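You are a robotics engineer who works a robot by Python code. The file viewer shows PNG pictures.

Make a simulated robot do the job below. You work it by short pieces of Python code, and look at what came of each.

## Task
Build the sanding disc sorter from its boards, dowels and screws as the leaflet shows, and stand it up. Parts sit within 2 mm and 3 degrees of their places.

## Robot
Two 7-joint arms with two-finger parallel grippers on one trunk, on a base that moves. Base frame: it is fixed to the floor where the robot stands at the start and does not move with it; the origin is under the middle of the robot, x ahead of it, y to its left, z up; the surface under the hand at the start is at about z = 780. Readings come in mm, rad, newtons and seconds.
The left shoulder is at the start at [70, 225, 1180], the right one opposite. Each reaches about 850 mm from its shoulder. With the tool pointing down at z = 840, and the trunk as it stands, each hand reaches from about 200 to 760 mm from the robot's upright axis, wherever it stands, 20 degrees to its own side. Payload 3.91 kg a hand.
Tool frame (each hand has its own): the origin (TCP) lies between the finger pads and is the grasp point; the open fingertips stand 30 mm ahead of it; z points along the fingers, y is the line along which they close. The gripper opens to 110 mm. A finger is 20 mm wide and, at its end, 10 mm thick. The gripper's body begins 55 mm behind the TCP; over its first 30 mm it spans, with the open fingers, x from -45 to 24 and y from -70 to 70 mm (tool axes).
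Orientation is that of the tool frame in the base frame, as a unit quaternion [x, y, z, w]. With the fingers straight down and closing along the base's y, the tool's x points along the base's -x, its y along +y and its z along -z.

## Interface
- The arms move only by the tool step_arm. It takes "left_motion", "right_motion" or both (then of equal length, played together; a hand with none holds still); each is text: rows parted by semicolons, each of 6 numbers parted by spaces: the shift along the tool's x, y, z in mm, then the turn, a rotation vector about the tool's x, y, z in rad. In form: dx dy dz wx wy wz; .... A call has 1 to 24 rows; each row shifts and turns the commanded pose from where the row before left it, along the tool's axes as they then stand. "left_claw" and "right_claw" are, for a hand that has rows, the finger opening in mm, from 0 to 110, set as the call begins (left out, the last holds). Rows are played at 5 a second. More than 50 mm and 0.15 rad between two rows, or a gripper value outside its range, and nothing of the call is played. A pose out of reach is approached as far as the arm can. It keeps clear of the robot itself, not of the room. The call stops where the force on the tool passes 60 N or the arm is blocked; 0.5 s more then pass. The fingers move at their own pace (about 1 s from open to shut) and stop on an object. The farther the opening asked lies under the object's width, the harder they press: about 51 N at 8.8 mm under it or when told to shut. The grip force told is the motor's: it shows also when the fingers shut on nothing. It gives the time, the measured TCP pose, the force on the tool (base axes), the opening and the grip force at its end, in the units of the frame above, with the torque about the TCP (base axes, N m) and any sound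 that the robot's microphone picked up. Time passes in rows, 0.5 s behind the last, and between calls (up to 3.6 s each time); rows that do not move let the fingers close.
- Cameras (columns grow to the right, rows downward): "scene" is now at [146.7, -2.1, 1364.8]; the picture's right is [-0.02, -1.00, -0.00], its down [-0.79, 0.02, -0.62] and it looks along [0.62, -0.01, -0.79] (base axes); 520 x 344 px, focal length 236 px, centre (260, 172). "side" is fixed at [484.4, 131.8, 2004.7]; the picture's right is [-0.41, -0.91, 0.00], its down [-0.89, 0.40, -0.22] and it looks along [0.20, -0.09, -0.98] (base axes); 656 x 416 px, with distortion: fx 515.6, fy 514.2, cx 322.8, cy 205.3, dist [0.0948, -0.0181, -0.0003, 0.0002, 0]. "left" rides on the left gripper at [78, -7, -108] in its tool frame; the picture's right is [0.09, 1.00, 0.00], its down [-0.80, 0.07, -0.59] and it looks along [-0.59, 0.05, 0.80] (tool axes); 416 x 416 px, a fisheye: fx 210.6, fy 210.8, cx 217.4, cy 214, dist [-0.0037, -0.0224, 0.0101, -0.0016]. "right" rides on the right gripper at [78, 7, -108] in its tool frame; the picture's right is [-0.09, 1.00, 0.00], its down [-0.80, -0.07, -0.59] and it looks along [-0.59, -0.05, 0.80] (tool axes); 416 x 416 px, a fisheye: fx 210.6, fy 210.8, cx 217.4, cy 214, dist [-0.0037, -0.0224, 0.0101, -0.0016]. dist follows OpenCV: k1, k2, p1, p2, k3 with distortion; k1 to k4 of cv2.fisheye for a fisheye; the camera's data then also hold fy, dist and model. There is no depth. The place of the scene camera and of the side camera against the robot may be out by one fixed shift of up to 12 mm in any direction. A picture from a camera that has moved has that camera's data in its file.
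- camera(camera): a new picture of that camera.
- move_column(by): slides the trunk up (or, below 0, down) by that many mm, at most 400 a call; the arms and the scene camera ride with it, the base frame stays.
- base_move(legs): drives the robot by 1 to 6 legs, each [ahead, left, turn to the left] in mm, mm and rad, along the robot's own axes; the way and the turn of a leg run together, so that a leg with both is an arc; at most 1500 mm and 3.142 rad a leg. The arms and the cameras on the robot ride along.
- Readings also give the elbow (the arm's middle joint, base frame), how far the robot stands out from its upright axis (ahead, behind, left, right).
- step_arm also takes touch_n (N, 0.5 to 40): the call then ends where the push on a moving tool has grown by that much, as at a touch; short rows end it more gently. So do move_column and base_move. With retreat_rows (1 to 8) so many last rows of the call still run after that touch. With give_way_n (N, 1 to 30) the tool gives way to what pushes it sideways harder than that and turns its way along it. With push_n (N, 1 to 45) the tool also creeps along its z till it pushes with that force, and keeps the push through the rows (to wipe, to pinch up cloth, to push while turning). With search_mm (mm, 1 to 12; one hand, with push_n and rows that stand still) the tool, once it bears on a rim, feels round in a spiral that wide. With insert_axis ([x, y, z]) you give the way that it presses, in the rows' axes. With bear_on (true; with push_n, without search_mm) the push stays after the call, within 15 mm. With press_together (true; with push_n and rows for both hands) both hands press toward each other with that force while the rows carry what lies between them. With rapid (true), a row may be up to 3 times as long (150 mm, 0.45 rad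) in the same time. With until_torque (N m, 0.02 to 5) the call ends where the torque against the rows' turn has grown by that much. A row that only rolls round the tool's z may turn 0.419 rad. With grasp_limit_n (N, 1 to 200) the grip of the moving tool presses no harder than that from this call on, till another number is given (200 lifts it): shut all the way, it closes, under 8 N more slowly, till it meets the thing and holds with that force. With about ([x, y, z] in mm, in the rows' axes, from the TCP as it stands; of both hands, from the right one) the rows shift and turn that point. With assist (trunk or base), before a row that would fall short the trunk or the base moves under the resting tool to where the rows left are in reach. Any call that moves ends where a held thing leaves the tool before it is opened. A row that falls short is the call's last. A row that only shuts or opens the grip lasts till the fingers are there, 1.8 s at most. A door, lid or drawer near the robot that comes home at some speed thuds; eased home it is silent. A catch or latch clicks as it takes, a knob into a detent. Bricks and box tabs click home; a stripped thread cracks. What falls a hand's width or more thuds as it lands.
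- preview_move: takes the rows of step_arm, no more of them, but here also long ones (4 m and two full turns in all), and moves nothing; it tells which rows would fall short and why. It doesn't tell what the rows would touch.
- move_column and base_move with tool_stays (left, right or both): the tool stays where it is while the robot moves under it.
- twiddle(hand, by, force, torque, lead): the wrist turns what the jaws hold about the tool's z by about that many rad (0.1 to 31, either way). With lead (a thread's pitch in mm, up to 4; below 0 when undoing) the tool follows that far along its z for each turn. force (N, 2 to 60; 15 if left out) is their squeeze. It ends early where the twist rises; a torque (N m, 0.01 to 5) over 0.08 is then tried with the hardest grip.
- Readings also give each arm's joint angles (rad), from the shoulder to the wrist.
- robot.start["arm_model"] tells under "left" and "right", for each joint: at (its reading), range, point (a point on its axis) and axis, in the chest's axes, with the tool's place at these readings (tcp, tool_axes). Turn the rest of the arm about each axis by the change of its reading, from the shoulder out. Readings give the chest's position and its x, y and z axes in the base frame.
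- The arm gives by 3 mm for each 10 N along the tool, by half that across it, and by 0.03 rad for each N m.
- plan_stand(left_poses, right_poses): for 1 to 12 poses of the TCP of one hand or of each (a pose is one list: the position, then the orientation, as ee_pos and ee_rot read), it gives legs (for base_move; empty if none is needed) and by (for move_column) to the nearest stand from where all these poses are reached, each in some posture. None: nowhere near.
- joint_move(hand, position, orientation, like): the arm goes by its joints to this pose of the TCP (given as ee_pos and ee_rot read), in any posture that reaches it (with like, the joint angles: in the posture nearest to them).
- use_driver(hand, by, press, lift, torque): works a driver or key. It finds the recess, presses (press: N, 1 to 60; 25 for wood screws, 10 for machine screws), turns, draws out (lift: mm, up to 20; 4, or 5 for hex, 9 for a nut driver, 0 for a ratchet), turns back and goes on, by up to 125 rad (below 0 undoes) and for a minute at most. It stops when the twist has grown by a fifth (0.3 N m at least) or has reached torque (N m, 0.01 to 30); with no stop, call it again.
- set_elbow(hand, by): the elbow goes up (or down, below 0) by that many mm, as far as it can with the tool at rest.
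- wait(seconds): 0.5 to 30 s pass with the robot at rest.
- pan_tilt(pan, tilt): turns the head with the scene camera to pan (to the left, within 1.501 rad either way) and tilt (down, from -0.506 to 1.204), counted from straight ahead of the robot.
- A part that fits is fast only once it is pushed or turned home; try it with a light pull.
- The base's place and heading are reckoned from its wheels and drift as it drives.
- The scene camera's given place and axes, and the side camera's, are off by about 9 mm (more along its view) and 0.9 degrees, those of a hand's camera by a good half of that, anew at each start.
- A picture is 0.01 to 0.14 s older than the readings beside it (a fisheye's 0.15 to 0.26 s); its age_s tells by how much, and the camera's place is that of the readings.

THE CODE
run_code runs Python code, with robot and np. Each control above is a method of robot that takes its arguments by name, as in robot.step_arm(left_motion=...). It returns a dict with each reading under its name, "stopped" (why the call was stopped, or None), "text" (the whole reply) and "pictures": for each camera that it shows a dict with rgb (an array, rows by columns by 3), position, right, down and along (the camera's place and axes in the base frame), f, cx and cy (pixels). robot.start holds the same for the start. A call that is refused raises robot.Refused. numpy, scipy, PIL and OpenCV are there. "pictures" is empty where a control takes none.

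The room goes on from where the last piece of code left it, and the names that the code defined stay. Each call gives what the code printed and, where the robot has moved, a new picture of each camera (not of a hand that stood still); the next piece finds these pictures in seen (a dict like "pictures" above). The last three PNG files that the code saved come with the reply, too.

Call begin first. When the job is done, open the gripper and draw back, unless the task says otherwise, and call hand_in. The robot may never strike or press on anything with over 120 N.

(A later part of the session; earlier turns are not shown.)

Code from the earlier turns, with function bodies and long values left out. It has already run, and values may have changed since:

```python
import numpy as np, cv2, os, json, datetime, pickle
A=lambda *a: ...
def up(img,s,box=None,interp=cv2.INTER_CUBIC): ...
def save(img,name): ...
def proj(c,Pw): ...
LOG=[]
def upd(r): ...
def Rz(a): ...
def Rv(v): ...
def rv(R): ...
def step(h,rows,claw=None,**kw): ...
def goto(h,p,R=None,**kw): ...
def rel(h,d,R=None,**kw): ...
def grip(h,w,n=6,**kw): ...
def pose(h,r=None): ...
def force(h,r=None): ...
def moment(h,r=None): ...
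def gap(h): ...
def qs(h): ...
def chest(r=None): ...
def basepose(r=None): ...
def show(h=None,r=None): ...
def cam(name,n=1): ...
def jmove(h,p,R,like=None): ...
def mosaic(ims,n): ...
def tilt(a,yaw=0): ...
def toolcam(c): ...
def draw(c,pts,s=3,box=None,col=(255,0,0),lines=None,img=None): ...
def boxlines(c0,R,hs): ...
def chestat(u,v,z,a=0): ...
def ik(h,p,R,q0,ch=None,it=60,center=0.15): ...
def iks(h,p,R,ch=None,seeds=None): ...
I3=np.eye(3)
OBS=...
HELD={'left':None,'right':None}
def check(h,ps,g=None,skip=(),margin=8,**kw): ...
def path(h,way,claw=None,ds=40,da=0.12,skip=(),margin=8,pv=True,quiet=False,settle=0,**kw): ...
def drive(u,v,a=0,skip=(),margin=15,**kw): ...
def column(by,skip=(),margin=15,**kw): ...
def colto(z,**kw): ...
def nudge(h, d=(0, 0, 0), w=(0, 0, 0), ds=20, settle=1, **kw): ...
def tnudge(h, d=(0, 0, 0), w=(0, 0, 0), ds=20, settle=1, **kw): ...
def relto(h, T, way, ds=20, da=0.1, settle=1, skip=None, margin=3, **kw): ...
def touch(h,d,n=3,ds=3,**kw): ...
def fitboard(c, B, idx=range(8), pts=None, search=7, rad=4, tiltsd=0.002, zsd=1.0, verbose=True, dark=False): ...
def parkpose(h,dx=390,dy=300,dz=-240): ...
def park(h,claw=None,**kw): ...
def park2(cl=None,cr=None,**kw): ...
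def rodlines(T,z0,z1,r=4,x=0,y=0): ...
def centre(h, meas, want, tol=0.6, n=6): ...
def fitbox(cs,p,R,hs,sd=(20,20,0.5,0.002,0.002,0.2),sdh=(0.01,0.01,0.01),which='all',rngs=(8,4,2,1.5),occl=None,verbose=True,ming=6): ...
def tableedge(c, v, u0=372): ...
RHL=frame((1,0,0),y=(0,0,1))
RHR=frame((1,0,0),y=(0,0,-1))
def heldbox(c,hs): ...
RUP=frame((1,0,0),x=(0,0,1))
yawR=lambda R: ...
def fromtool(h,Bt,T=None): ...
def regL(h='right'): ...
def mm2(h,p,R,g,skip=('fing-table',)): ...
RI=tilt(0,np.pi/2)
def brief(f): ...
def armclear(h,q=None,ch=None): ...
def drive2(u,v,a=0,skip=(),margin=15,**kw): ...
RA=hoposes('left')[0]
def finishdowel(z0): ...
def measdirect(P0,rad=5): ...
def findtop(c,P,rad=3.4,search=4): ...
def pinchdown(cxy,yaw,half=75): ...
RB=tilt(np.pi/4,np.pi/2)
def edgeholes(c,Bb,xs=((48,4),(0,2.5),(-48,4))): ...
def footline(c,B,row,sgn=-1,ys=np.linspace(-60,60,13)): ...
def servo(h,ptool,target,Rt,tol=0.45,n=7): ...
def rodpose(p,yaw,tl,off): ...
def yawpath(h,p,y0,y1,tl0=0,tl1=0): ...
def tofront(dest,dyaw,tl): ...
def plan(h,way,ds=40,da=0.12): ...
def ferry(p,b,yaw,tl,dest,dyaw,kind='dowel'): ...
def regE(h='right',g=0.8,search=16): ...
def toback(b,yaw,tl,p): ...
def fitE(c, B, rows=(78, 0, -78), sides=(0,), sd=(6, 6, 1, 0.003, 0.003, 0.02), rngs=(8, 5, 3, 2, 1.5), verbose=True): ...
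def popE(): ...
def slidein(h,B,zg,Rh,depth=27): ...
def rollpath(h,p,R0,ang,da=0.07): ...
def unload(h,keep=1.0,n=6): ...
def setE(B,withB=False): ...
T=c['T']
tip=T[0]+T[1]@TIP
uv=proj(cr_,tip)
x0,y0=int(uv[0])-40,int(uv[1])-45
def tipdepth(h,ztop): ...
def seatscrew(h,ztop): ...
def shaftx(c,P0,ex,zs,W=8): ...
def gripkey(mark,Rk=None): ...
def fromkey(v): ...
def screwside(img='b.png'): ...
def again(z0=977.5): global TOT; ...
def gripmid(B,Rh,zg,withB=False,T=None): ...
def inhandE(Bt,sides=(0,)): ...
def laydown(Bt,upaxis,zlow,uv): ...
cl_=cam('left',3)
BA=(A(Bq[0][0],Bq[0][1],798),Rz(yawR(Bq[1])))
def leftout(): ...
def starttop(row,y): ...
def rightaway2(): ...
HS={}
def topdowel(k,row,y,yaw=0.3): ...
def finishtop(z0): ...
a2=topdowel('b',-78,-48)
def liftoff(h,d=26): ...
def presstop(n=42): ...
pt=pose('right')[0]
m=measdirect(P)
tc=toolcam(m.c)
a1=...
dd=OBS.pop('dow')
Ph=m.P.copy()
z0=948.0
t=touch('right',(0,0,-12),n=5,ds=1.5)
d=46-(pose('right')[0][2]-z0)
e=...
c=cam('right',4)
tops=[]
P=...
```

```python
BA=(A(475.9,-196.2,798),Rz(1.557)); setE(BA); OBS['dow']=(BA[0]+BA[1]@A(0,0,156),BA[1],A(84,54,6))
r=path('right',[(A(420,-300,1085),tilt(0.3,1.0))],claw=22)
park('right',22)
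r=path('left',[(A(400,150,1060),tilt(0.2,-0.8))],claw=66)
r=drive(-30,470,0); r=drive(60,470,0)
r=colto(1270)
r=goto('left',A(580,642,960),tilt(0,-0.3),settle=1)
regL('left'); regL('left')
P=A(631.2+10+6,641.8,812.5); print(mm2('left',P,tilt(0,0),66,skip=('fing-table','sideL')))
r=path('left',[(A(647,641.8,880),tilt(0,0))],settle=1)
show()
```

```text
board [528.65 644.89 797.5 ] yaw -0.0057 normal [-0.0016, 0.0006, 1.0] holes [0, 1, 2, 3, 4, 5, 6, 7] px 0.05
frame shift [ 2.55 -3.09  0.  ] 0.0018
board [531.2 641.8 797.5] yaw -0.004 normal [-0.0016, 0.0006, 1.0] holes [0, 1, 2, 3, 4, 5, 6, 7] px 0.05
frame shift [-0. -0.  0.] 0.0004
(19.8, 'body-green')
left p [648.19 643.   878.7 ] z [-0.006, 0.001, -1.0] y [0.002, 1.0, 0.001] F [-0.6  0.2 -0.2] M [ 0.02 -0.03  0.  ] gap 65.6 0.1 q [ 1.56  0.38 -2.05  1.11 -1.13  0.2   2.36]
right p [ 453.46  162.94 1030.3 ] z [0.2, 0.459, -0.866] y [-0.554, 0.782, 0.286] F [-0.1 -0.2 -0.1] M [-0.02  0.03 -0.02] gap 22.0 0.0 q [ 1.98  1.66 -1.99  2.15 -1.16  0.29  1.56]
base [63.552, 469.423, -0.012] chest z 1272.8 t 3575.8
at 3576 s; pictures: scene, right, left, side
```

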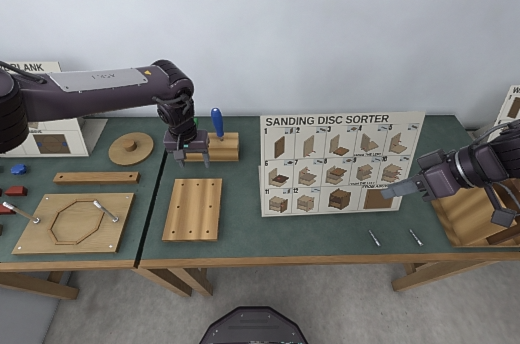

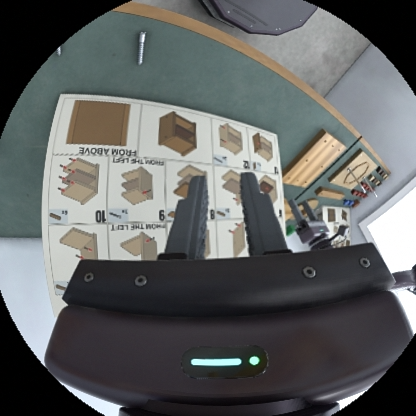

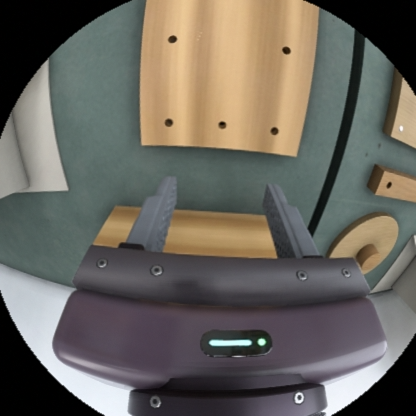

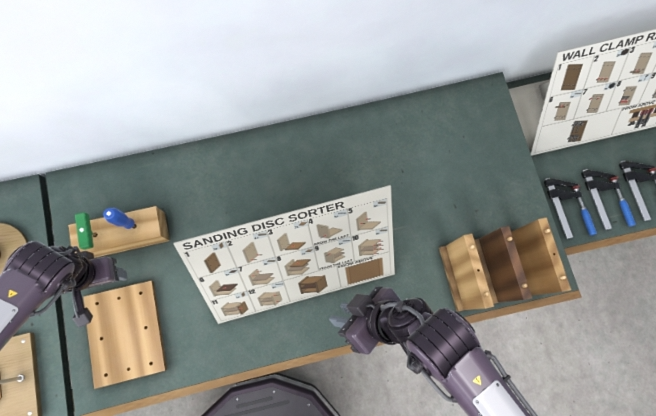

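```python
OBS.pop('sideL')
t=touch('left',(0,0,814-pose('left')[0][2]),n=4); print(t,pose('left')[0])
assert not t
t=touch('left',(-55,0,0),n=12); print(t,pose('left')[0],force('left').round(1))
t=touch('left',(537.5-pose('left')[0][0],0,0),n=12); print(t,pose('left')[0],force('left').round(1))
nudge('left',(8,0,0)); nudge('left',(0,0,50))
r=goto('left',A(490,642,940),tilt(0,-0.2),settle=2)
c=cam('left',3); BL=fitboard(c,(A(427,641.8,798),Rz(-0.0035)),search=10)
E_=tableedge(c,[520,540,740,755]); print(E_)
```

```text
False [648.07 641.93 814.4 ]
False [593.33 641.87 815.3 ] [2.7 0.8 0.1]
False [538.27 642.24 816.5 ] [ 1.4 -0.3  0.2]
board [429.43 640.18 796.9 ] yaw -0.0044 normal [0.002, -0.0003, 1.0] holes [0, 1, 2, 3, 4, 5, 6, 7] px 0.05
[[520.   370.5  388.  ]
 [540.   370.   387.75]
 [740.   369.75 387.  ]
 [755.   369.75 386.75]]
at 3593 s; pictures: scene, left, side
```

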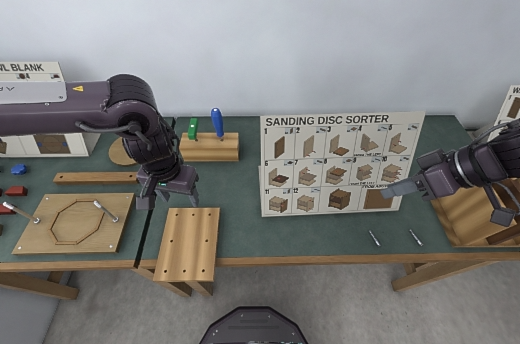

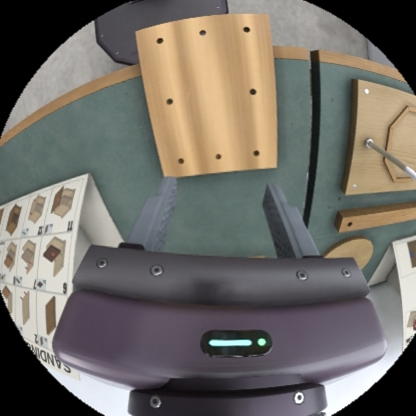

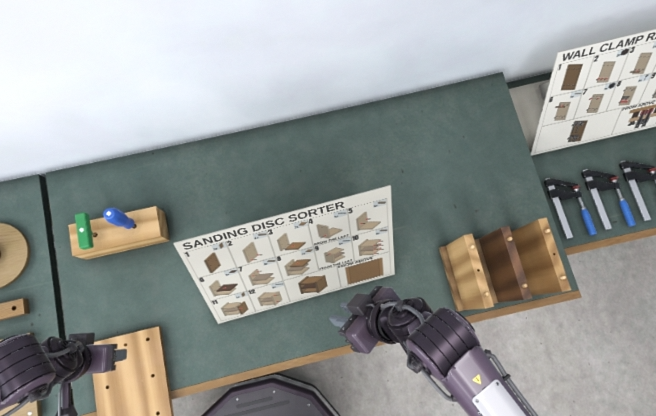

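```python
r=path('left',[(A(546,640.5,870),tilt(0,0))],settle=1)
t=touch('left',(0,0,814-pose('left')[0][2]),n=4); assert not t
t=touch('left',(520.5-pose('left')[0][0],0,0),n=12); print(t,pose('left')[0])
nudge('left',(8,0,0)); nudge('left',(0,0,50))
r=goto('left',A(480,642,940),tilt(0,-0.2),settle=2)
c=cam('left',3); BL=fitboard(c,(A(412,640.2,798),Rz(-0.0044)),search=10)
OBS['sideL']=(BL[0]-A(0,0,9),BL[1],A(100,75,9))
r=drive(-280,480,0)
r=colto(1195)
r=path('left',[(A(240,641,880),Rv(A(0,-0.8,0))@tilt(0,-np.pi/2)),(A(250,641,789.3),RHL)],claw=50,settle=2)
cl_=cam('left',3)
BS2=fitbox([cl_],BL[0]-A(0,0,8),Rz(yawR(BL[1])),(100,75,9),sd=(8,8,2,0.002,0.002,0.01))
save(draw(cl_,None,3,(60,40,380,280),lines=boxlines(*BS2)),'a.png'); show()
```

```text
False [519.77 640.77 813.4 ]
board [410.64 640.5  796.37] yaw -0.0101 normal [0.0005, 0.0004, 1.0] holes [0, 1, 2, 3, 4, 5, 6, 7] px 0.04
box [409.22 639.24 788.37] turn [0.0036, 0.0027, 0.0007] size [200. 150.  18.] n 91 med px 0.05 inl 0.93
left p [251.44 641.37 789.1 ] z [1.0, 0.001, 0.001] y [-0.001, 0.001, 1.0] F [-0.6  0.7  0.4] M [-0.01 -0.01 -0.02] gap 50.2 0.1 q [ 0.71  0.56 -2.01  1.39  1.47 -0.58 -0.66]
right p [110.65 171.94 952.9 ] z [0.2, 0.459, -0.866] y [-0.554, 0.782, 0.286] F [-0.2  0.   0.4] M [ 0.   -0.01  0.01] gap 22.0 0.0 q [ 2.02  1.66 -2.03  2.15 -1.16  0.29  1.56]
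base [-277.473, 482.045, -0.01] chest z 1195.1 t 3615.4
at 3615 s; pictures: scene, right, left, side, a.png
```

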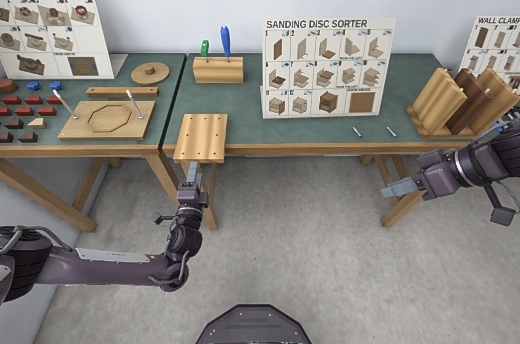

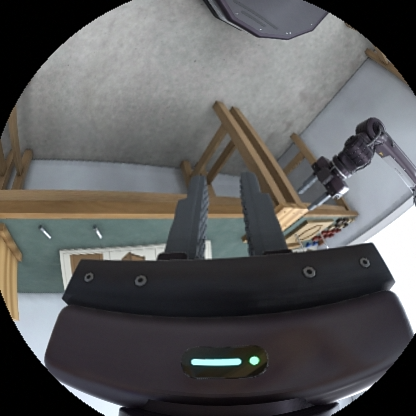

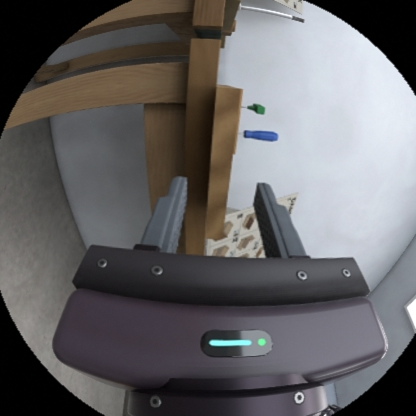

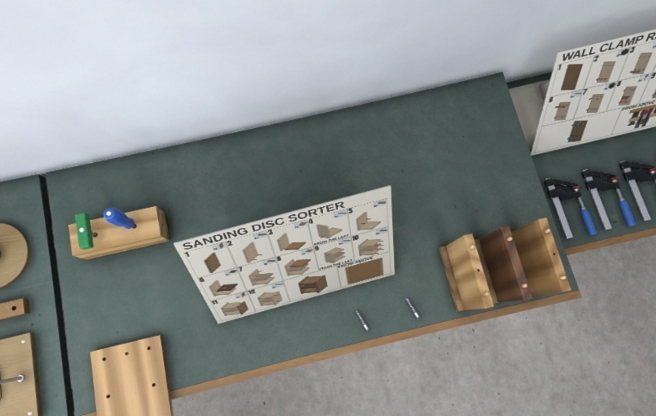

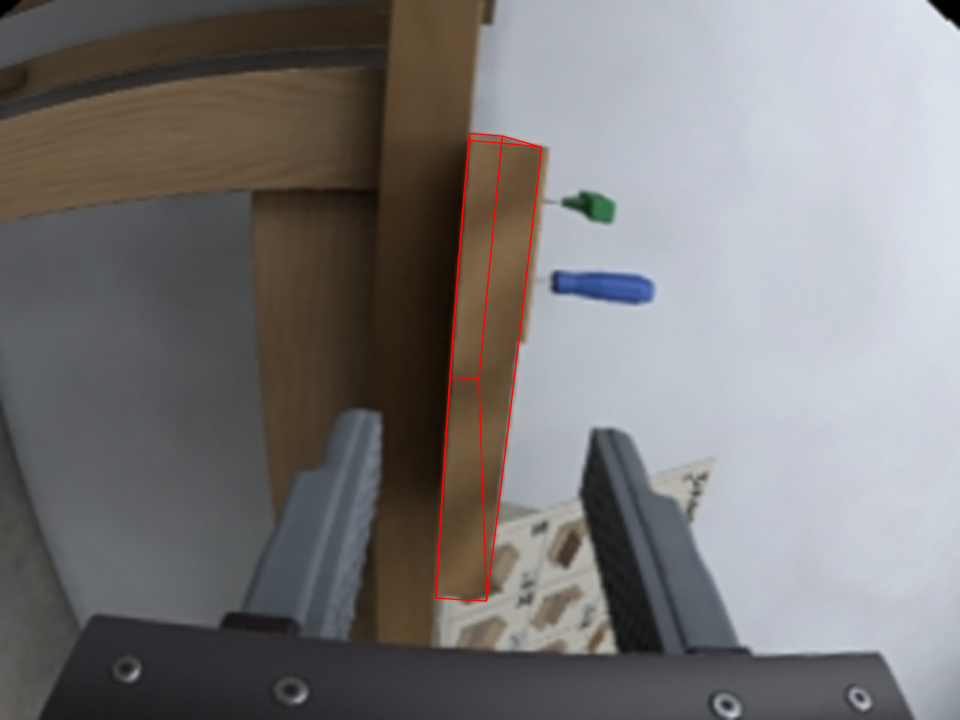

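```python
OBS.pop('sideL')
r=relto('left',cl_['T'],[(A(295,640.3,788.8),Rz(-0.01)@RHL)],skip=('fing-table',),margin=2)
t=touch('left',(334-pose('left')[0][0],0,0),n=3); print(t,pose('left')[0],force('left'))
grip('left',0,n=7); print(gap('left'),force('left'),moment('left'))
nudge('left',(0,0,25),ds=5); print(gap('left'),force('left'),moment('left'))
HELD['left']=heldbox((0,0,75),(75,9,100))
r=column(170)
r=path('left',[(A(280,640,1020),Rv(A(0,-0.8,0))@tilt(0,-np.pi/2)),(A(215,640,1040),tilt(0,-np.pi/2))],da=0.1)
r=drive(-280,200,0); r=drive(-70,200,0)
C=A(425,200,965)
r=path('left',[(C-RA[:,2]*75,RA)],da=0.1,settle=2)
RB2=RB@Rz(np.pi); print(RB2)
pR=C-RA[:,2]*39-RB2[:,2]*55
print([(s[0].round(2).tolist(),s[1]) for s in iks('right',pR,RB2)])
for b in ((-100,-170),(-150,-120)):
    print(b,[(s[0].round(2).tolist(),s[1]) for s in iks('right',A(421,-235,980),RHR,chestat(b[0],b[1],1350,0))])
show()
```

```text
False [333.09 638.83 787.5 ] [ 0.22 -0.77  0.  ]
17.9 [-0.01 -0.32  2.3 ] [-0.02  0.06 -0.02]
17.9 [-1.05 -0.71 -4.6 ] [ 0.01  0.29 -0.02]
[[ 0.    1.    0.  ]
 [ 0.71 -0.    0.71]
 [ 0.71  0.   -0.71]]
[([1.4, 0.67, -1.78, 1.63, -0.62, 0.31, -2.15], 0.78)]
(-100, -170) [([0.19, 0.34, -1.2, 1.52, 1.12, -0.16, -1.18], 0.34), ([1.33, 0.05, -2.42, 1.53, -1.05, -1.79, 1.91], 0.14)]
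(-150, -120) [([0.16, 0.38, -0.98, 1.49, 0.9, -0.1, -1.12], 0.56), ([0.42, 0.48, -1.37, 1.44, 1.12, -0.32, -0.92], 0.34)]
left p [ 426.23  251.78 1017.1 ] z [0.003, -0.702, -0.712] y [1.0, 0.002, 0.001] F [-0.2 -0.6 -3.6] M [ 0.2  -0.03 -0.01] gap 17.9 50.7 q [ 1.2   0.82 -1.54  1.65 -0.78  0.28  0.81]
right p [ 320.33 -107.75 1122.6 ] z [0.199, 0.463, -0.864] y [-0.556, 0.779, 0.289] F [ 0.9 -0.3 -0.4] M [-0.01  0.01  0.  ] gap 22.0 0.0 q [ 2.05  1.67 -2.04  2.15 -1.18  0.29  1.56]
base [-69.073, 198.772, -0.013] chest z 1361.0 t 3636.9
at 3637 s; pictures: scene, right, left, side
```

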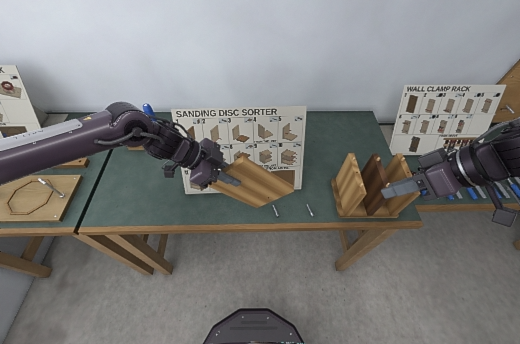

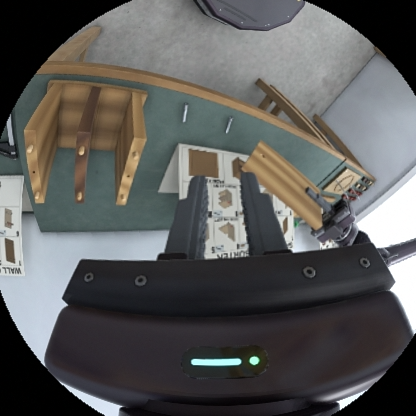

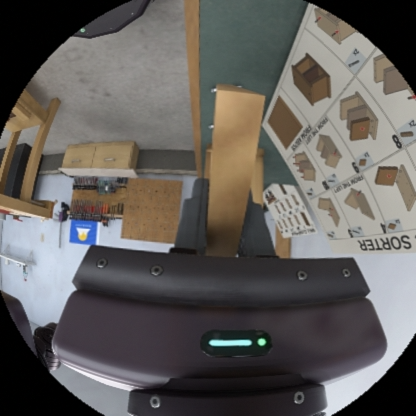

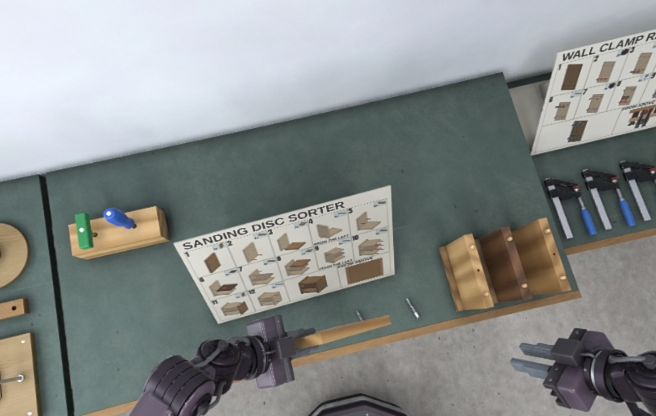

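```python
Cn=fromtool('left',(A(0,0,75),np.eye(3)))[0]; print(Cn)
pR=Cn-RA[:,2]*39-RB2[:,2]*55
r=path('right',[(A(400,-30,1130),tilt(0,1.6)),(A(410,10,1130),tilt(0,2.7)),(A(420,40,1130),tilt(0,3.7)),(A(425,70,1130),tilt(-0.2,4.71)),(pR-RB2[:,2]*80,RB2)],claw=50,settle=2)
cr_=cam('right',3); T=cr_['T']
Bt=fitbox([cr_],Cn,RB2,(100,9,75),sd=(4,3,4,0.01,0.03,0.01),rngs=(8,5,3,2,1.5))
print('in tool',(T[1].T@(Bt[0]-T[0])).round(2),rv(T[1].T@Bt[1]).round(4).tolist())
save(draw(cr_,None,4,(120,40,330,280),lines=boxlines(*Bt)),'a.png'); show()
```

```text
[426.43 199.1  963.72]
box [424.73 199.99 963.42] turn [0.002, -0.0065, 0.0019] size [200.  18. 150.] n 86 med px 0.1 inl 0.98
in tool [-37.3   -2.49 135.04] [0.0002, -0.0023, 0.0008]
left p [ 425.44  254.57 1018.  ] z [0.003, -0.71, -0.704] y [1.0, 0.002, 0.001] F [ 0.2 -0.8 -3.7] M [0.21 0.01 0.01] gap 17.9 50.7 q [ 1.2   0.82 -1.54  1.65 -0.77  0.28  0.81]
right p [ 427.54  131.42 1085.8 ] z [-0.002, 0.705, -0.71] y [1.0, 0.001, -0.002] F [-0.  -0.2  0.1] M [-0.   -0.02 -0.02] gap 50.0 0.0 q [ 1.76  0.8  -2.11  1.77 -0.46  0.47 -2.02]
base [-69.073, 198.772, -0.013] chest z 1361.4 t 3646.8
at 3647 s; pictures: scene, right, side, a.png
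```

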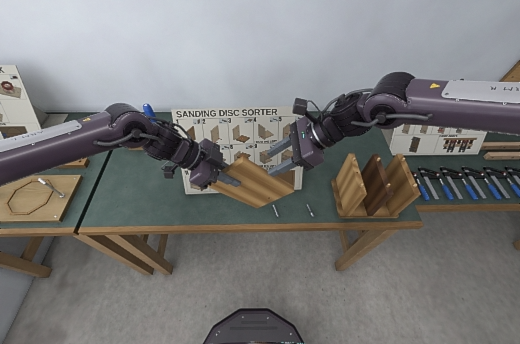

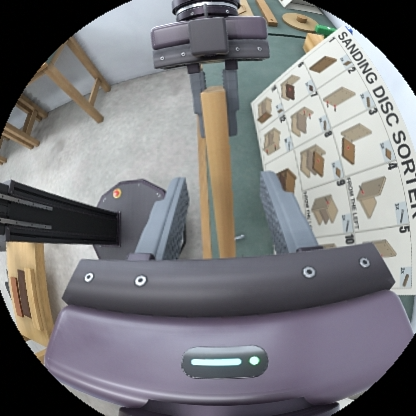

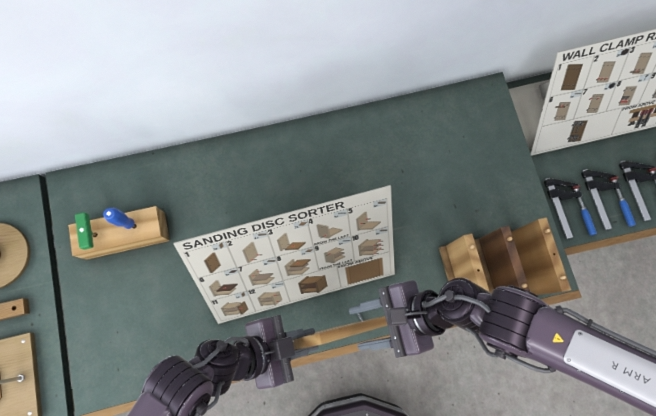

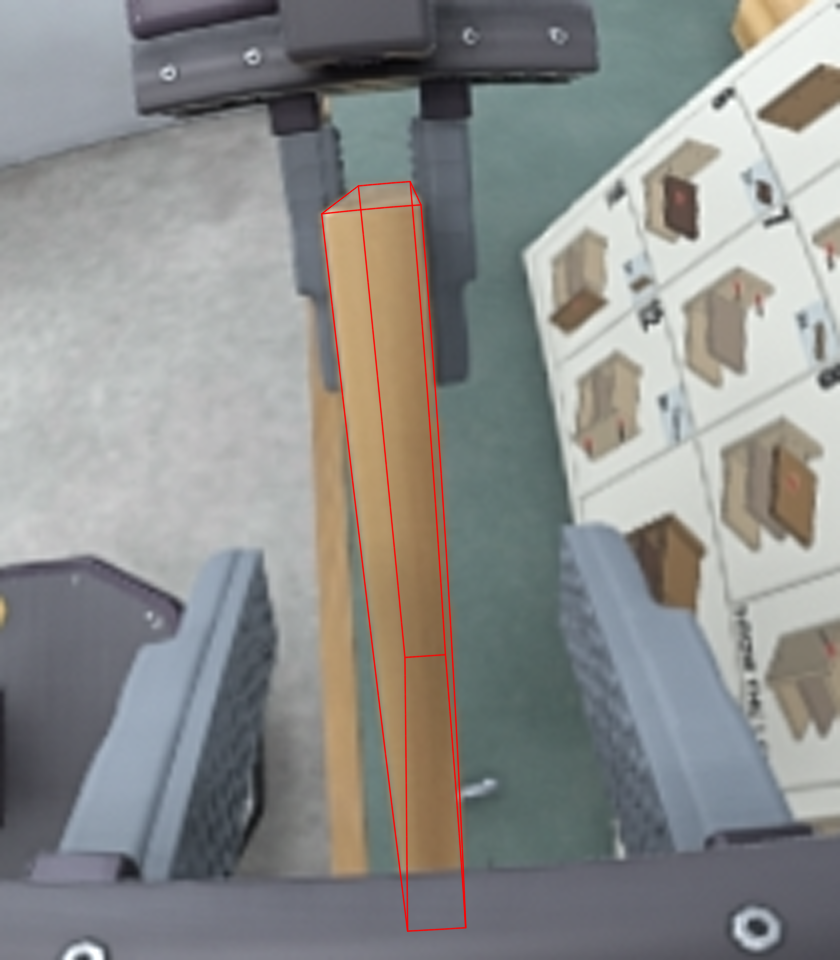

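```python
for h in ('left','right'):
    p,R=pose(h); print(h,np.round(p,1)); print(np.round(R,3)); print(gap(h), force(h))
print(basepose(), chest())
print(HELD.keys(), [ (k, v is not None) for k,v in HELD.items()])
print(OBS.keys() if isinstance(OBS,dict) else len(OBS))
```

```text
left [ 425.4  254.6 1018. ]
[[-0.    1.    0.  ]
 [ 0.7   0.   -0.71]
 [-0.71  0.   -0.7 ]]
17.9 [ 0.22 -0.77 -3.7 ]
right [ 427.5  131.4 1085.8]
[[ 0.    1.   -0.  ]
 [ 0.71  0.    0.7 ]
 [ 0.7  -0.   -0.71]]
50.0 [-0.04 -0.22  0.1 ]
[-69.07 198.77  -0.01] (array([ -62.35,  201.81, 1361.4 ]), array([[ 1.  ,  0.01,  0.  ],
       [-0.01,  1.  , -0.  ],
       [-0.  , -0.  ,  1.  ]]))
dict_keys(['left', 'right']) [('left', True), ('right', False)]
dict_keys(['table', 'wall', 'leaf', 'leafback', 'leafback2', 'block', 'blue', 'nleaf', 'nright', 'nleftstuff', 'nleafback', 'lwall', 'nlleaf', 'green', 'dow', 'sideA', 'sh1', 'sh2', 'sh3'])
at 3647 s; pictures: none, as the robot has not moved
```

```python
for f in (tnudge,touch,grip,goto,yawpath,tilt,servo,heldbox,path):
    try: print('##',f.__name__); brief(f)
    except Exception as e: print(e)
c=cam('right',1); save(up(c['rgb'],2) if False else c['rgb'],'r.png')
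c2=cam('scene',1); save(c2['rgb'],'s.png')
```

```text
## tnudge
tnudge : interp np zeros 3 () I3 A d () Rv w () ds 0.1 () =>ps; step h torows np zeros 3 () I3 ps () np zeros 6 () settle * + kw () None
## touch
touch : nudge h, d ds 0 n ('ds', 'settle', 'touch_n') kw () =>r; bool r 'stopped' () None
## grip
grip : step h np zeros 6 () n * 'claw' w kw () None
## goto
goto : path h, p R kw () None
## yawpath
yawpath : max 1 int np ceil abs y1, y0 - () 1.2 / () () () =>n; pose h () 0 =>p0; range n () i =>i, p0; A p () p0 - i 1 + * n / + tilt tl0, tl1 tl0 - i 1 + * n / + y0, y1 y0 - i 1 + * n / + () =>i; None =>i;
## tilt
tilt : Rz yaw () Rv 0 a 0 () @ RD @ None
## servo
servo : range n () =>i; pose h () =>p, R; A target () p, R A ptool () @ + - =>d; rv Rt, R T @ () =>w; print '  ' d round 2 () w round 4 () tolist () () np abs d None 2 () max () tol bool(<) abs d 2 () 2 bool(<) np linalg norm w () 0.005 bool(<) d None np linalg norm d () 3 bool(>) 1 0.6 =>g; w 0.8 * np linalg norm w () 0.003 > * =>w; tnudge h, R T d, g * @ np cross R T w @ A ptool () () - R T w @ 2 ('settle',) () d None
## heldbox
heldbox : _grid hs 0 hs 0 hs 1 hs 1 hs 2 hs 2 20 () A c () + None
## path
path : plan h, way ds, da () =>p0, R0; =>ps, ws; ps None None max 1 len ps () 14 // () ps -1 + =>sub; check h, sub max gap h () claw 0 () skip, margin () torows p0, R0 ps () =>rows; pv robot preview_move () h '_motion' + fmt len rows () 24 bool(<=) rows torows p0, R0 ws () () () 'text' =>t; t startswith 'every' () Unsafe t () rows np zeros 6 () settle * += =>rows; range 0 len rows () 24 () =>i; step h rows i i 24 + claw kw () =>r; r 'stopped' quiet print 'STOPPED' r 'stopped' None 150 () extra r () r None ws -1 =>p; =>R; pose h () =>pm; =>Rm; np linalg norm pm p - () =>e; np linalg norm rv Rm T R @ () () =>ea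; e 5 bool(>) ea 0.03 bool(>) quiet print 'SHORT' h pm p - round ea 3 () () extra r () r None
at 3647 s; pictures: r.png, s.png
```

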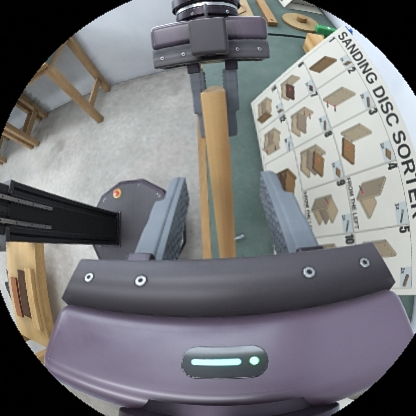

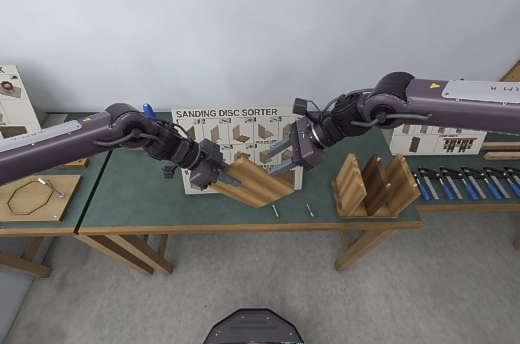

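```python
p,R=pose('right')
r=tnudge('right',(1.7,-2.0,50),ds=10,touch_n=5,skip=('all',)) if False else None
import inspect
brief(nudge); brief(step); brief(rel); brief(check)
```

```text
nudge : pose h () =>p, R; interp p, R p A d () + Rv w () R @ ds 0.1 () =>ps; step h torows p, R ps () np zeros 6 () settle * + kw () None
step : h '_motion' + fmt rows () =>a; claw claw, a h '_claw' + upd robot step_arm () a kw () () None
rel : goto h pose h () 0 A d () + R kw () None
check : clearance h, ps g, skip kw () =>cl, cl; items () k d =>k, d; d, margin bool(<) k round float d () 1 () =>bad; =>k; =>d; bad Unsafe h ' too near: ' bad () None =>d; =>k;
at 3647 s; pictures: none, as the robot has not moved
```

```python
r=tnudge('right',(1.7,-2.0,45),ds=5,settle=0,touch_n=5); print(r['stopped'])
if not r['stopped']:
    r=tnudge('right',(0,0,35),ds=4,settle=2,touch_n=5); print(r['stopped'])
print(pose('right')[0], force('right'), force('left'))
c=cam('right',2); 
p,R=pose('right')
print(type(Bt), Bt)
save(up(c['rgb'],2),'r.png')
```

```text
None
None
[ 426.34  188.75 1031.3 ] [ 0.07  0.85 -0.2 ] [-0.01  0.41 -2.6 ]
<class 'tuple'> (array([424.73, 199.99, 963.42]), array([[ 0.  ,  1.  , -0.  ],
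       [ 0.71,  0.  ,  0.7 ],
       [ 0.7 , -0.  , -0.71]]), array([100.,   9.,  75.]))
at 3652 s; pictures: scene, right, side, r.png
```

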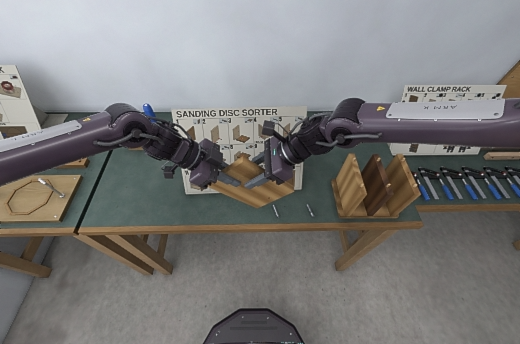

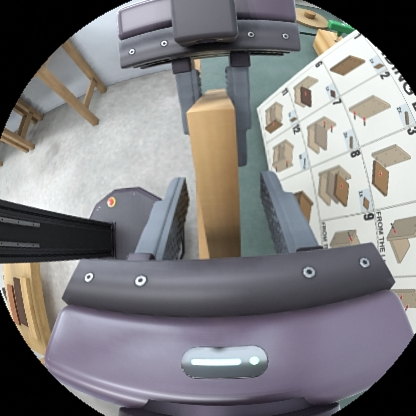

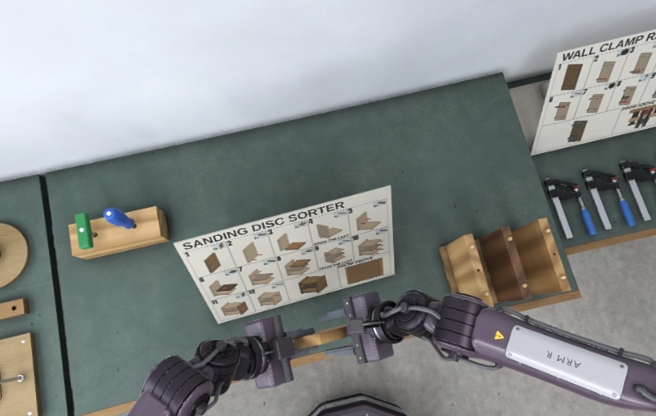

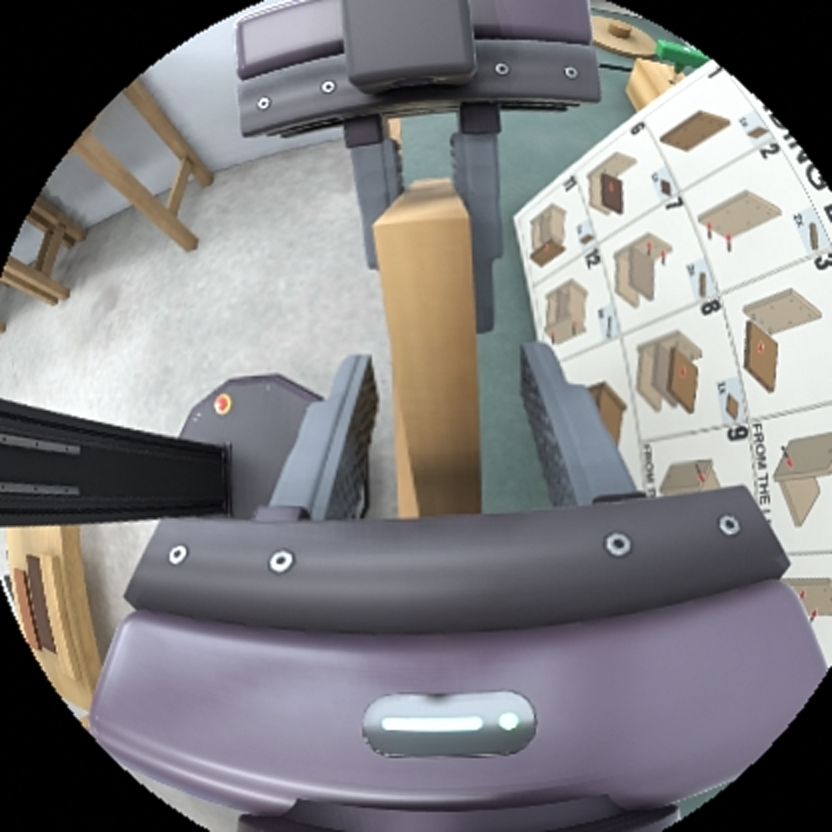

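```python
r=grip('right',0,8)
print(gap('right'),gap('left'),force('right'),force('left'),moment('right'),moment('left'))
print(r['text'][:900])
```

```text
17.7 17.9 [-1.92  0.91  0.2 ] [ 0.69 -0.22 -3.8 ] [0.01 0.09 0.08] [ 0.2  -0.07  0.  ]
t: 3654.7
left_ee_pos: [422.0, 141.0, 1018.0]
left_ee_rot: [0.736, 0.557, -0.306, 0.233]
left_contact_force: [0.6, -0.4, -3.8]
left_mean force: [0.51, -0.79, -3.81]
left_moment: [0.17, -0.12, 0.0]
left_finger_gap: 17.9
left_finger_force: 50.7
left_joint angles: [1.194, 0.822, -1.541, 1.651, -0.771, 0.283, 0.808]
left_elbow: [315.5, 558.6, 1284.3]
right_ee_pos: [405.1, 77.8, 1030.8]
right_ee_rot: [0.737, 0.559, 0.303, -0.229]
right_contact_force: [-1.6, 1.4, 0.2]
right_mean force: [-0.69, 0.76, 0.15]
right_moment: [0.03, 0.08, 0.08]
right_finger_gap: 17.7
right_finger_force: 50.7
right_joint angles: [1.604, 0.628, -2.084, 1.672, -0.38, 0.358, -2.002]
right_elbow: [130.1, -237.8, 1363.7]
right joints allow a turn about the tool's z of: [5.585, -1.222]
trunk travel left (down, up): [-857.0, 83.0]
robot x, y, heading: [-69.5, 221.6, -0.288]
stands out: [552.0, 265.0, 500.0, 466.0]
chest posi
at 3655 s; pictures: scene, right, side
```

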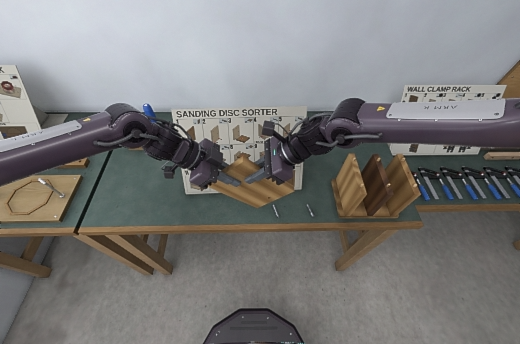

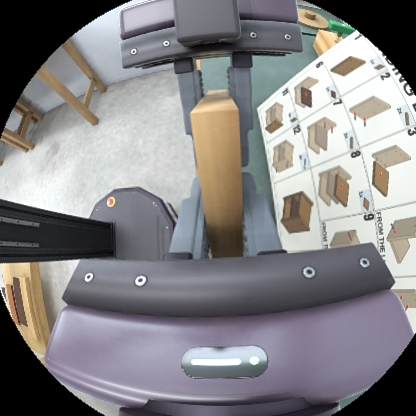

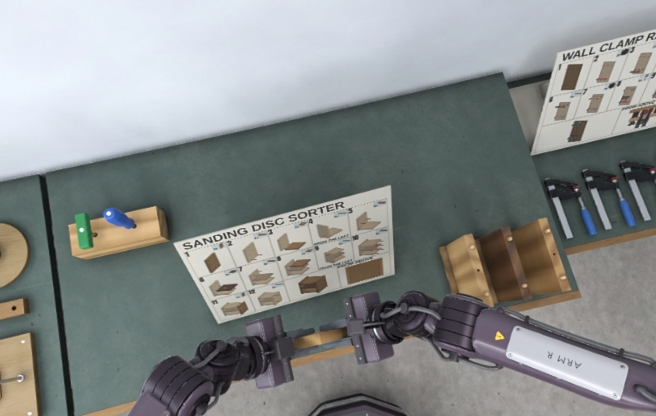

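```python
r=grip('left',44,7)
print(gap('left'),force('right'),force('left'),moment('right'))
r=tnudge('left',(0,0,-75),ds=12,settle=2); print(r['stopped'])
HELD['left']=None; HELD['right']=heldbox((-39,0,55),(100,9,75))
print(pose('left')[0],pose('right')[0],force('right'),moment('right'),gap('right'))
c=cam('right',2); save(up(c['rgb'],2),'r.png')
```

```text
43.9 [-0.07 -0.12  0.3 ] [-0.89  0.58  0.1 ] [-0.03  0.    0.04]
None
[ 424.98  305.98 1069.4 ] [ 424.96  190.33 1030.6 ] [-0.31  0.74  0.2 ] [-0.03 -0.02  0.01] 17.7
at 3659 s; pictures: scene, left, side, r.png
```

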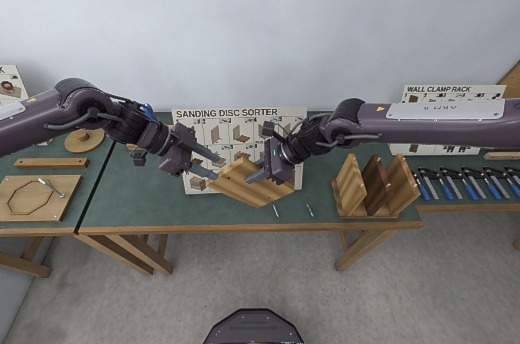

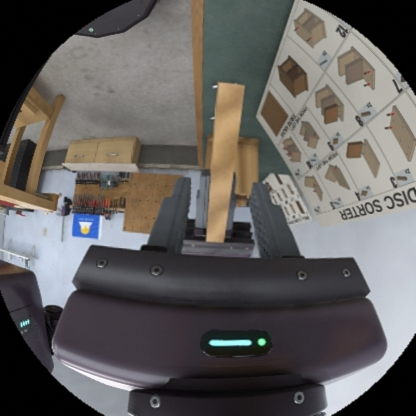

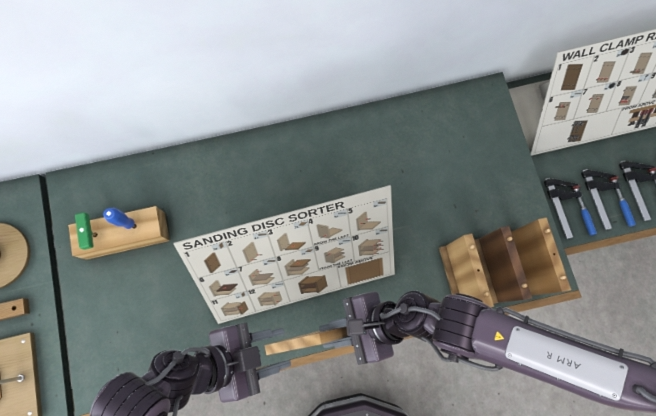

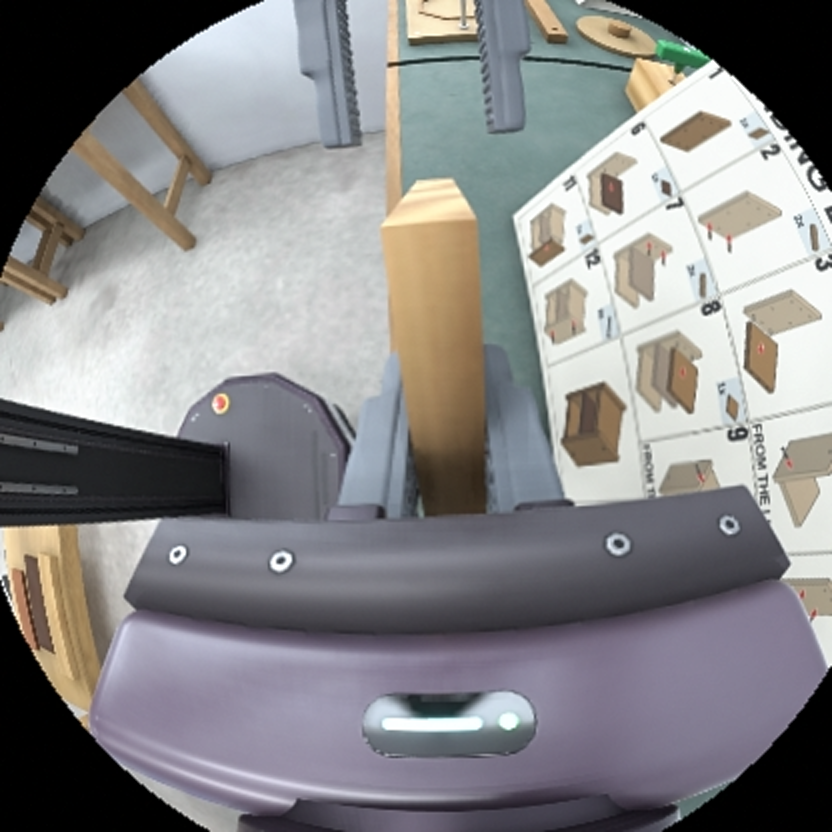

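```python
r=robot.wait(seconds=1.0); print(r['text'][:1200]); upd(r)
print(force('right'),force('left'))
brief(force); brief(upd)
```

```text
t: 3660.2
left_ee_pos: [435.0, 190.4, 1069.2]
left_ee_rot: [0.735, 0.558, -0.306, 0.234]
left_contact_force: [-1.0, -0.5, 0.3]
left_mean force: [0.11, -0.02, -0.09]
left_moment: [0.02, 0.04, 0.03]
left_finger_gap: 43.9
left_finger_force: 0.0
left_joint angles: [1.271, 0.979, -1.484, 1.74, -0.881, 0.379, 0.81]
left_elbow: [296.5, 598.3, 1310.8]
right_ee_pos: [403.8, 79.3, 1030.6]
right_ee_rot: [0.736, 0.56, 0.303, -0.228]
right_contact_force: [0.2, -0.4, 0.2]
right_mean force: [-0.05, -0.04, 0.1]
right_moment: [-0.06, 0.0, 0.0]
right_finger_gap: 17.7
right_finger_force: 50.6
right_joint angles: [1.604, 0.627, -2.084, 1.672, -0.379, 0.354, -2.002]
right_elbow: [130.9, -241.8, 1362.8]
trunk travel left (down, up): [-857.0, 83.0]
robot x, y, heading: [-69.5, 221.6, -0.288]
stands out: [552.0, 265.0, 533.0, 465.0]
chest position: [-63.1, 222.1, 1361.8]
chest axes: [[0.959, -0.2832, -0.0048], [0.2832, 0.9591, -0.0005], [0.0048, -0.0009, 1.0]]
head pan, tilt: [-0.002, 0.949]
stops so far: 2, the hardest at 79 N
[ 0.3  -0.33  0.2 ] [-0.83 -0.75  0.3 ]
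force : WR () A r L () h '_contact_force' + () @ None
upd : r ST 'last' LOG append r items () k v =>k, v; k ('pictures',) k, v =>v; =>k; () r None =>v; =>k;
at 3660 s; pictures: scene, side
```

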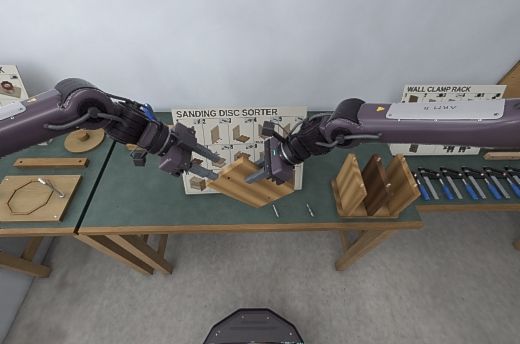

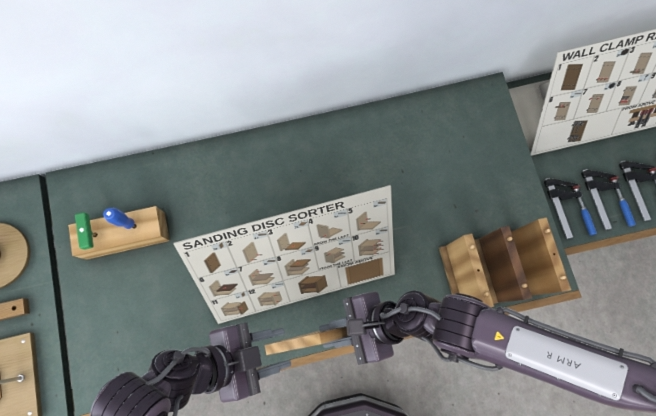

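```python
r=tnudge('left',(0,0,-50),ds=15,settle=1)
r=nudge('right',(0,0,20),ds=4,settle=4,touch_n=8); print(r['stopped'])
print(pose('right')[0],force('right'),moment('right'),gap('right'))
c=cam('right',2); save(up(c['rgb'],2),'r.png')
```

```text
None
[ 426.63  189.56 1050.2 ] [-0.51 -0.04 -4.2 ] [-0.06 -0.02  0.01] 17.7
at 3664 s; pictures: scene, right, left, side, r.png
```

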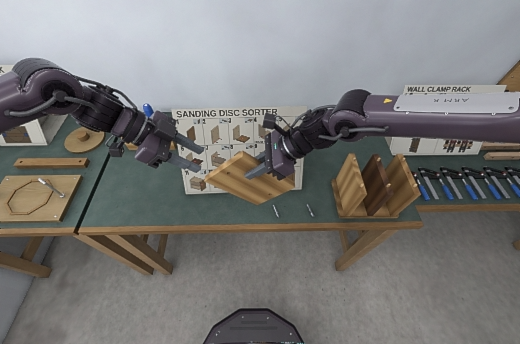

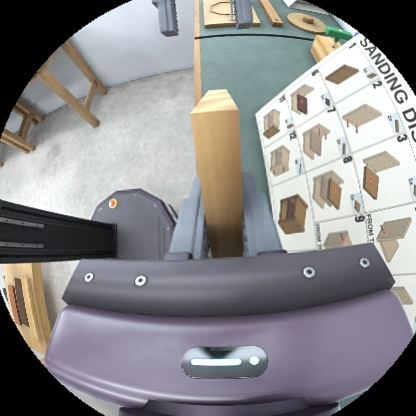

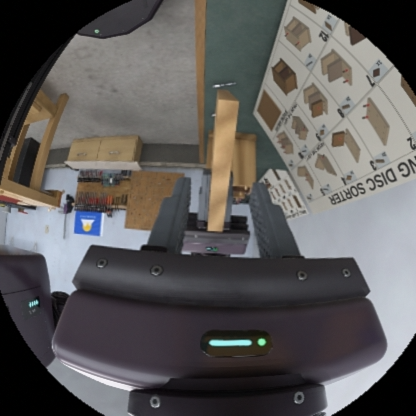

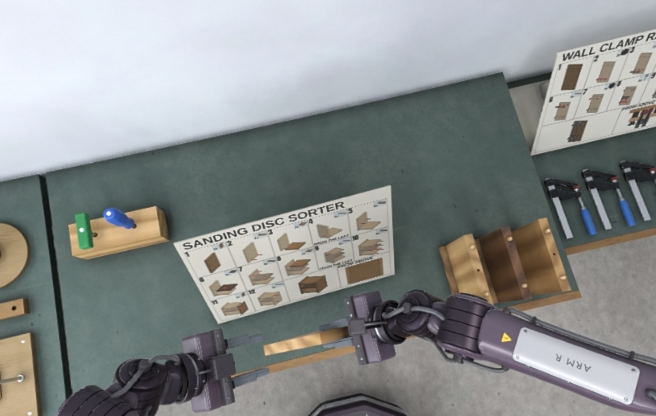

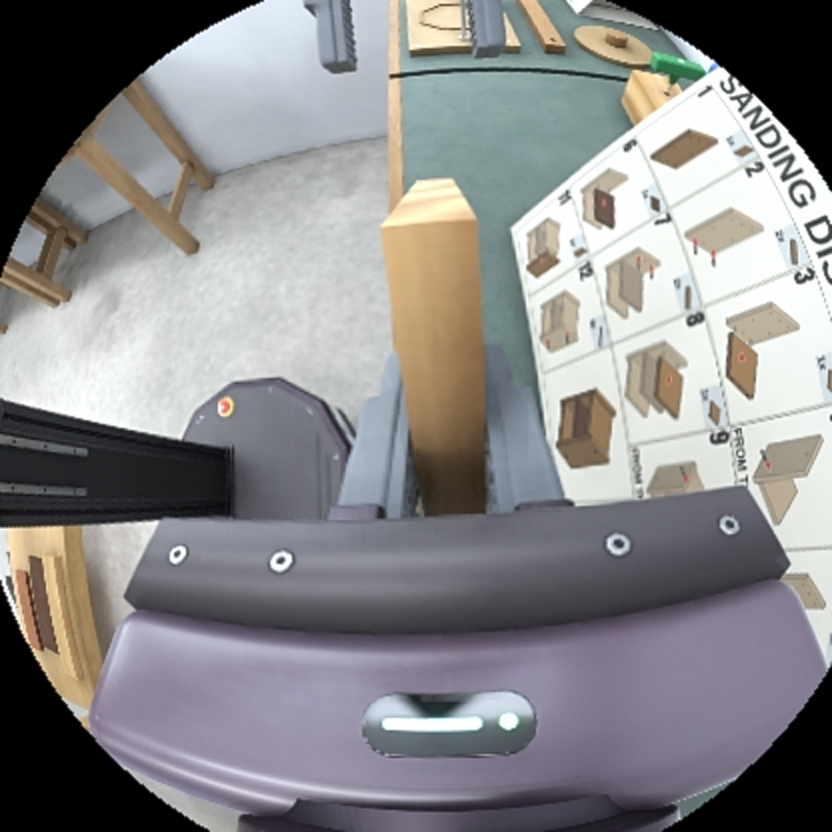

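```python
brief(park); brief(park2); brief(parkpose); brief(drive2); brief(armclear); brief(iks); brief(ik); brief(chestat); brief(jmove)
print(RHR, RHL, RUP, sep='\n')
print(parkpose('left'))
print(qs('left'),qs('right'))
```

```text
park : goto h parkpose h kw () () 'claw' claw () None
park2 : path2 parkpose ('left',) kw () parkpose ('right',) kw () cl, cr () None
parkpose : SG h =>s; chest () =>c, Rc; Rz basepose () 2 () =>Rb; c, Rb A dx, s dy * dz () @ + Rb Rv s 0.35 * 0 0 () @ tilt 0.25 s 0.6 * () @ None
drive2 : basepose () =>b, a; b 2 - =>da; u 115 bool(>) v -25 bool(<) v 410 bool(>) Unsafe 'table legs' () u 320 bool(>) Unsafe 'base range' () 'tool_stays' kw checkride A u, b 0 - v, b 1 - 0 () skip, margin () Rz b 2 () A u, b 0 - v, b 1 - 0 () @ =>d; =>legs; abs da () 0.02 bool(>) legs append 0 0 float da () () Rz da () d @ =>d; np linalg norm d () 2 bool(>) legs append float d 0 () float d 1 () 0 () upd robot base_move () 'legs' legs kw () () =>r; r 'stopped' print 'STOPPED' r 'stopped' () extra r () r None
armclear : q qs h () q =>q, ch; chest () ch =>ch; fk h, q True () 2 ch 1 T @ ch 0 + =>P; np linspace 0 1 12 () None None None =>s; P 1 P 3 P 1 - s * + 70 P 3 P 4 P 3 - s * + 55 P 3 None 80 P 4 P 5 P 4 - s * + 50 =>segs; OBS items () k b =>k; =>b; k min b <code object <genexpr> at 0x7f7d49451240, file "code132", line 9> segs () () =>out; =>k; =>b; min out, out get ('key',) () =>k; round out, k () k, P 3 round 0 () tolist () None =>b; =>k;
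iks : =>out; seeds QN QN A 1 1 1 1 1 1 -1 () * A 1.0 1.0 -1.2 1.6 -0.3 -0.8 1.2 () A 1.0 1.0 -1.2 1.6 -0.3 -0.8 -1.5 () A 0.5 0.4 -0.3 1.6 0 -0.5 0 () =>q0; ik h, p R, q0 ch () =>q; =>e, m; e 2 bool(<) any q <code object <genexpr> at 0x7f7d49959140, file "<string>", line 40> out () () out append q round float m () 2 () () sorted out <code object <lambda> at 0x7f7d49953910, file "<string>", line 41> ('key',) () None
ik : ch chest () =>c, Rc; Rc T A p () c - @ =>pt, Rc; T R @ =>Rt; np array q0 float () =>q; RNG mean 1 () =>mid; RNG None None 1 RNG None None 0 - 2 / =>half; range it () =>k; fk h, q True () =>pp; =>RR; =>P_; =>Ax; np r_ pt, pp - 300 / rv Rt RR T @ () =>e; np vstack np cross Ax pp P_ - () T 300 / Ax T () =>J; np ones 7 () =>free; range 2 () =>rep; J free * =>Jf; Jf T np linalg inv Jf Jf T @ 0.0001 np eye 6 () * + () @ =>Jp; q, mid - half / =>s; s 7 ** free * k, it 8 - bool(<) center 0 * =>g; Jp e @ np eye 7 () Jp Jf @ - g @ free * + =>dq; q RNG None None 0 1e-06 + <= dq 0 < & q RNG None None 1 1e-06 - >= dq 0 > & | =>hit; hit any () 0 free hit np abs dq () max () =>m; m 0.3 bool(>) dq 0.3 m / *= =>dq; np clip q dq + RNG None None 0 RNG None None 1 () =>q; m 0.002 bool(<) np abs e () max () 0.001 bool(<) fk h, q () =>pp; =>RR; np linalg norm pt, pp - () 300 np linalg norm rv Rt RR T @ () () * + =>err; q err np min np minimum q RNG None None 0 - RNG None None 1 q - () () None
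chestat : A u, v z () Rz a () A 5 0 0 () @ + Rz a () None
jmove : tobase p, R () =>pb, Rb; like 'like' like x =>x; float x () =>x; =>kw; upd robot joint_move () h, pb x =>x; float x () =>x; quat Rb () ('hand', 'position', 'orientation') kw () () =>r; r 'stopped' print 'STOPPED' r 'stopped' () extra r () r None =>x; =>x;
[[ 0.  0.  1.]
 [-1.  0.  0.]
 [ 0. -1.  0.]]
[[0. 0. 1.]
 [1. 0. 0.]
 [0. 1. 0.]]
[[ 0.  0.  1.]
 [ 0. -1.  0.]
 [ 1.  0.  0.]]
(array([ 330.78,  496.12, 1121.8 ]), array([[-0.79,  0.57,  0.2 ],
       [ 0.44,  0.77, -0.47],
       [-0.42, -0.28, -0.86]]))
[ 1.33  1.07 -1.45  1.77 -0.96  0.46  0.79] [ 1.64  0.65 -2.07  1.7  -0.41  0.37 -1.98]
at 3664 s; pictures: none, as the robot has not moved
```

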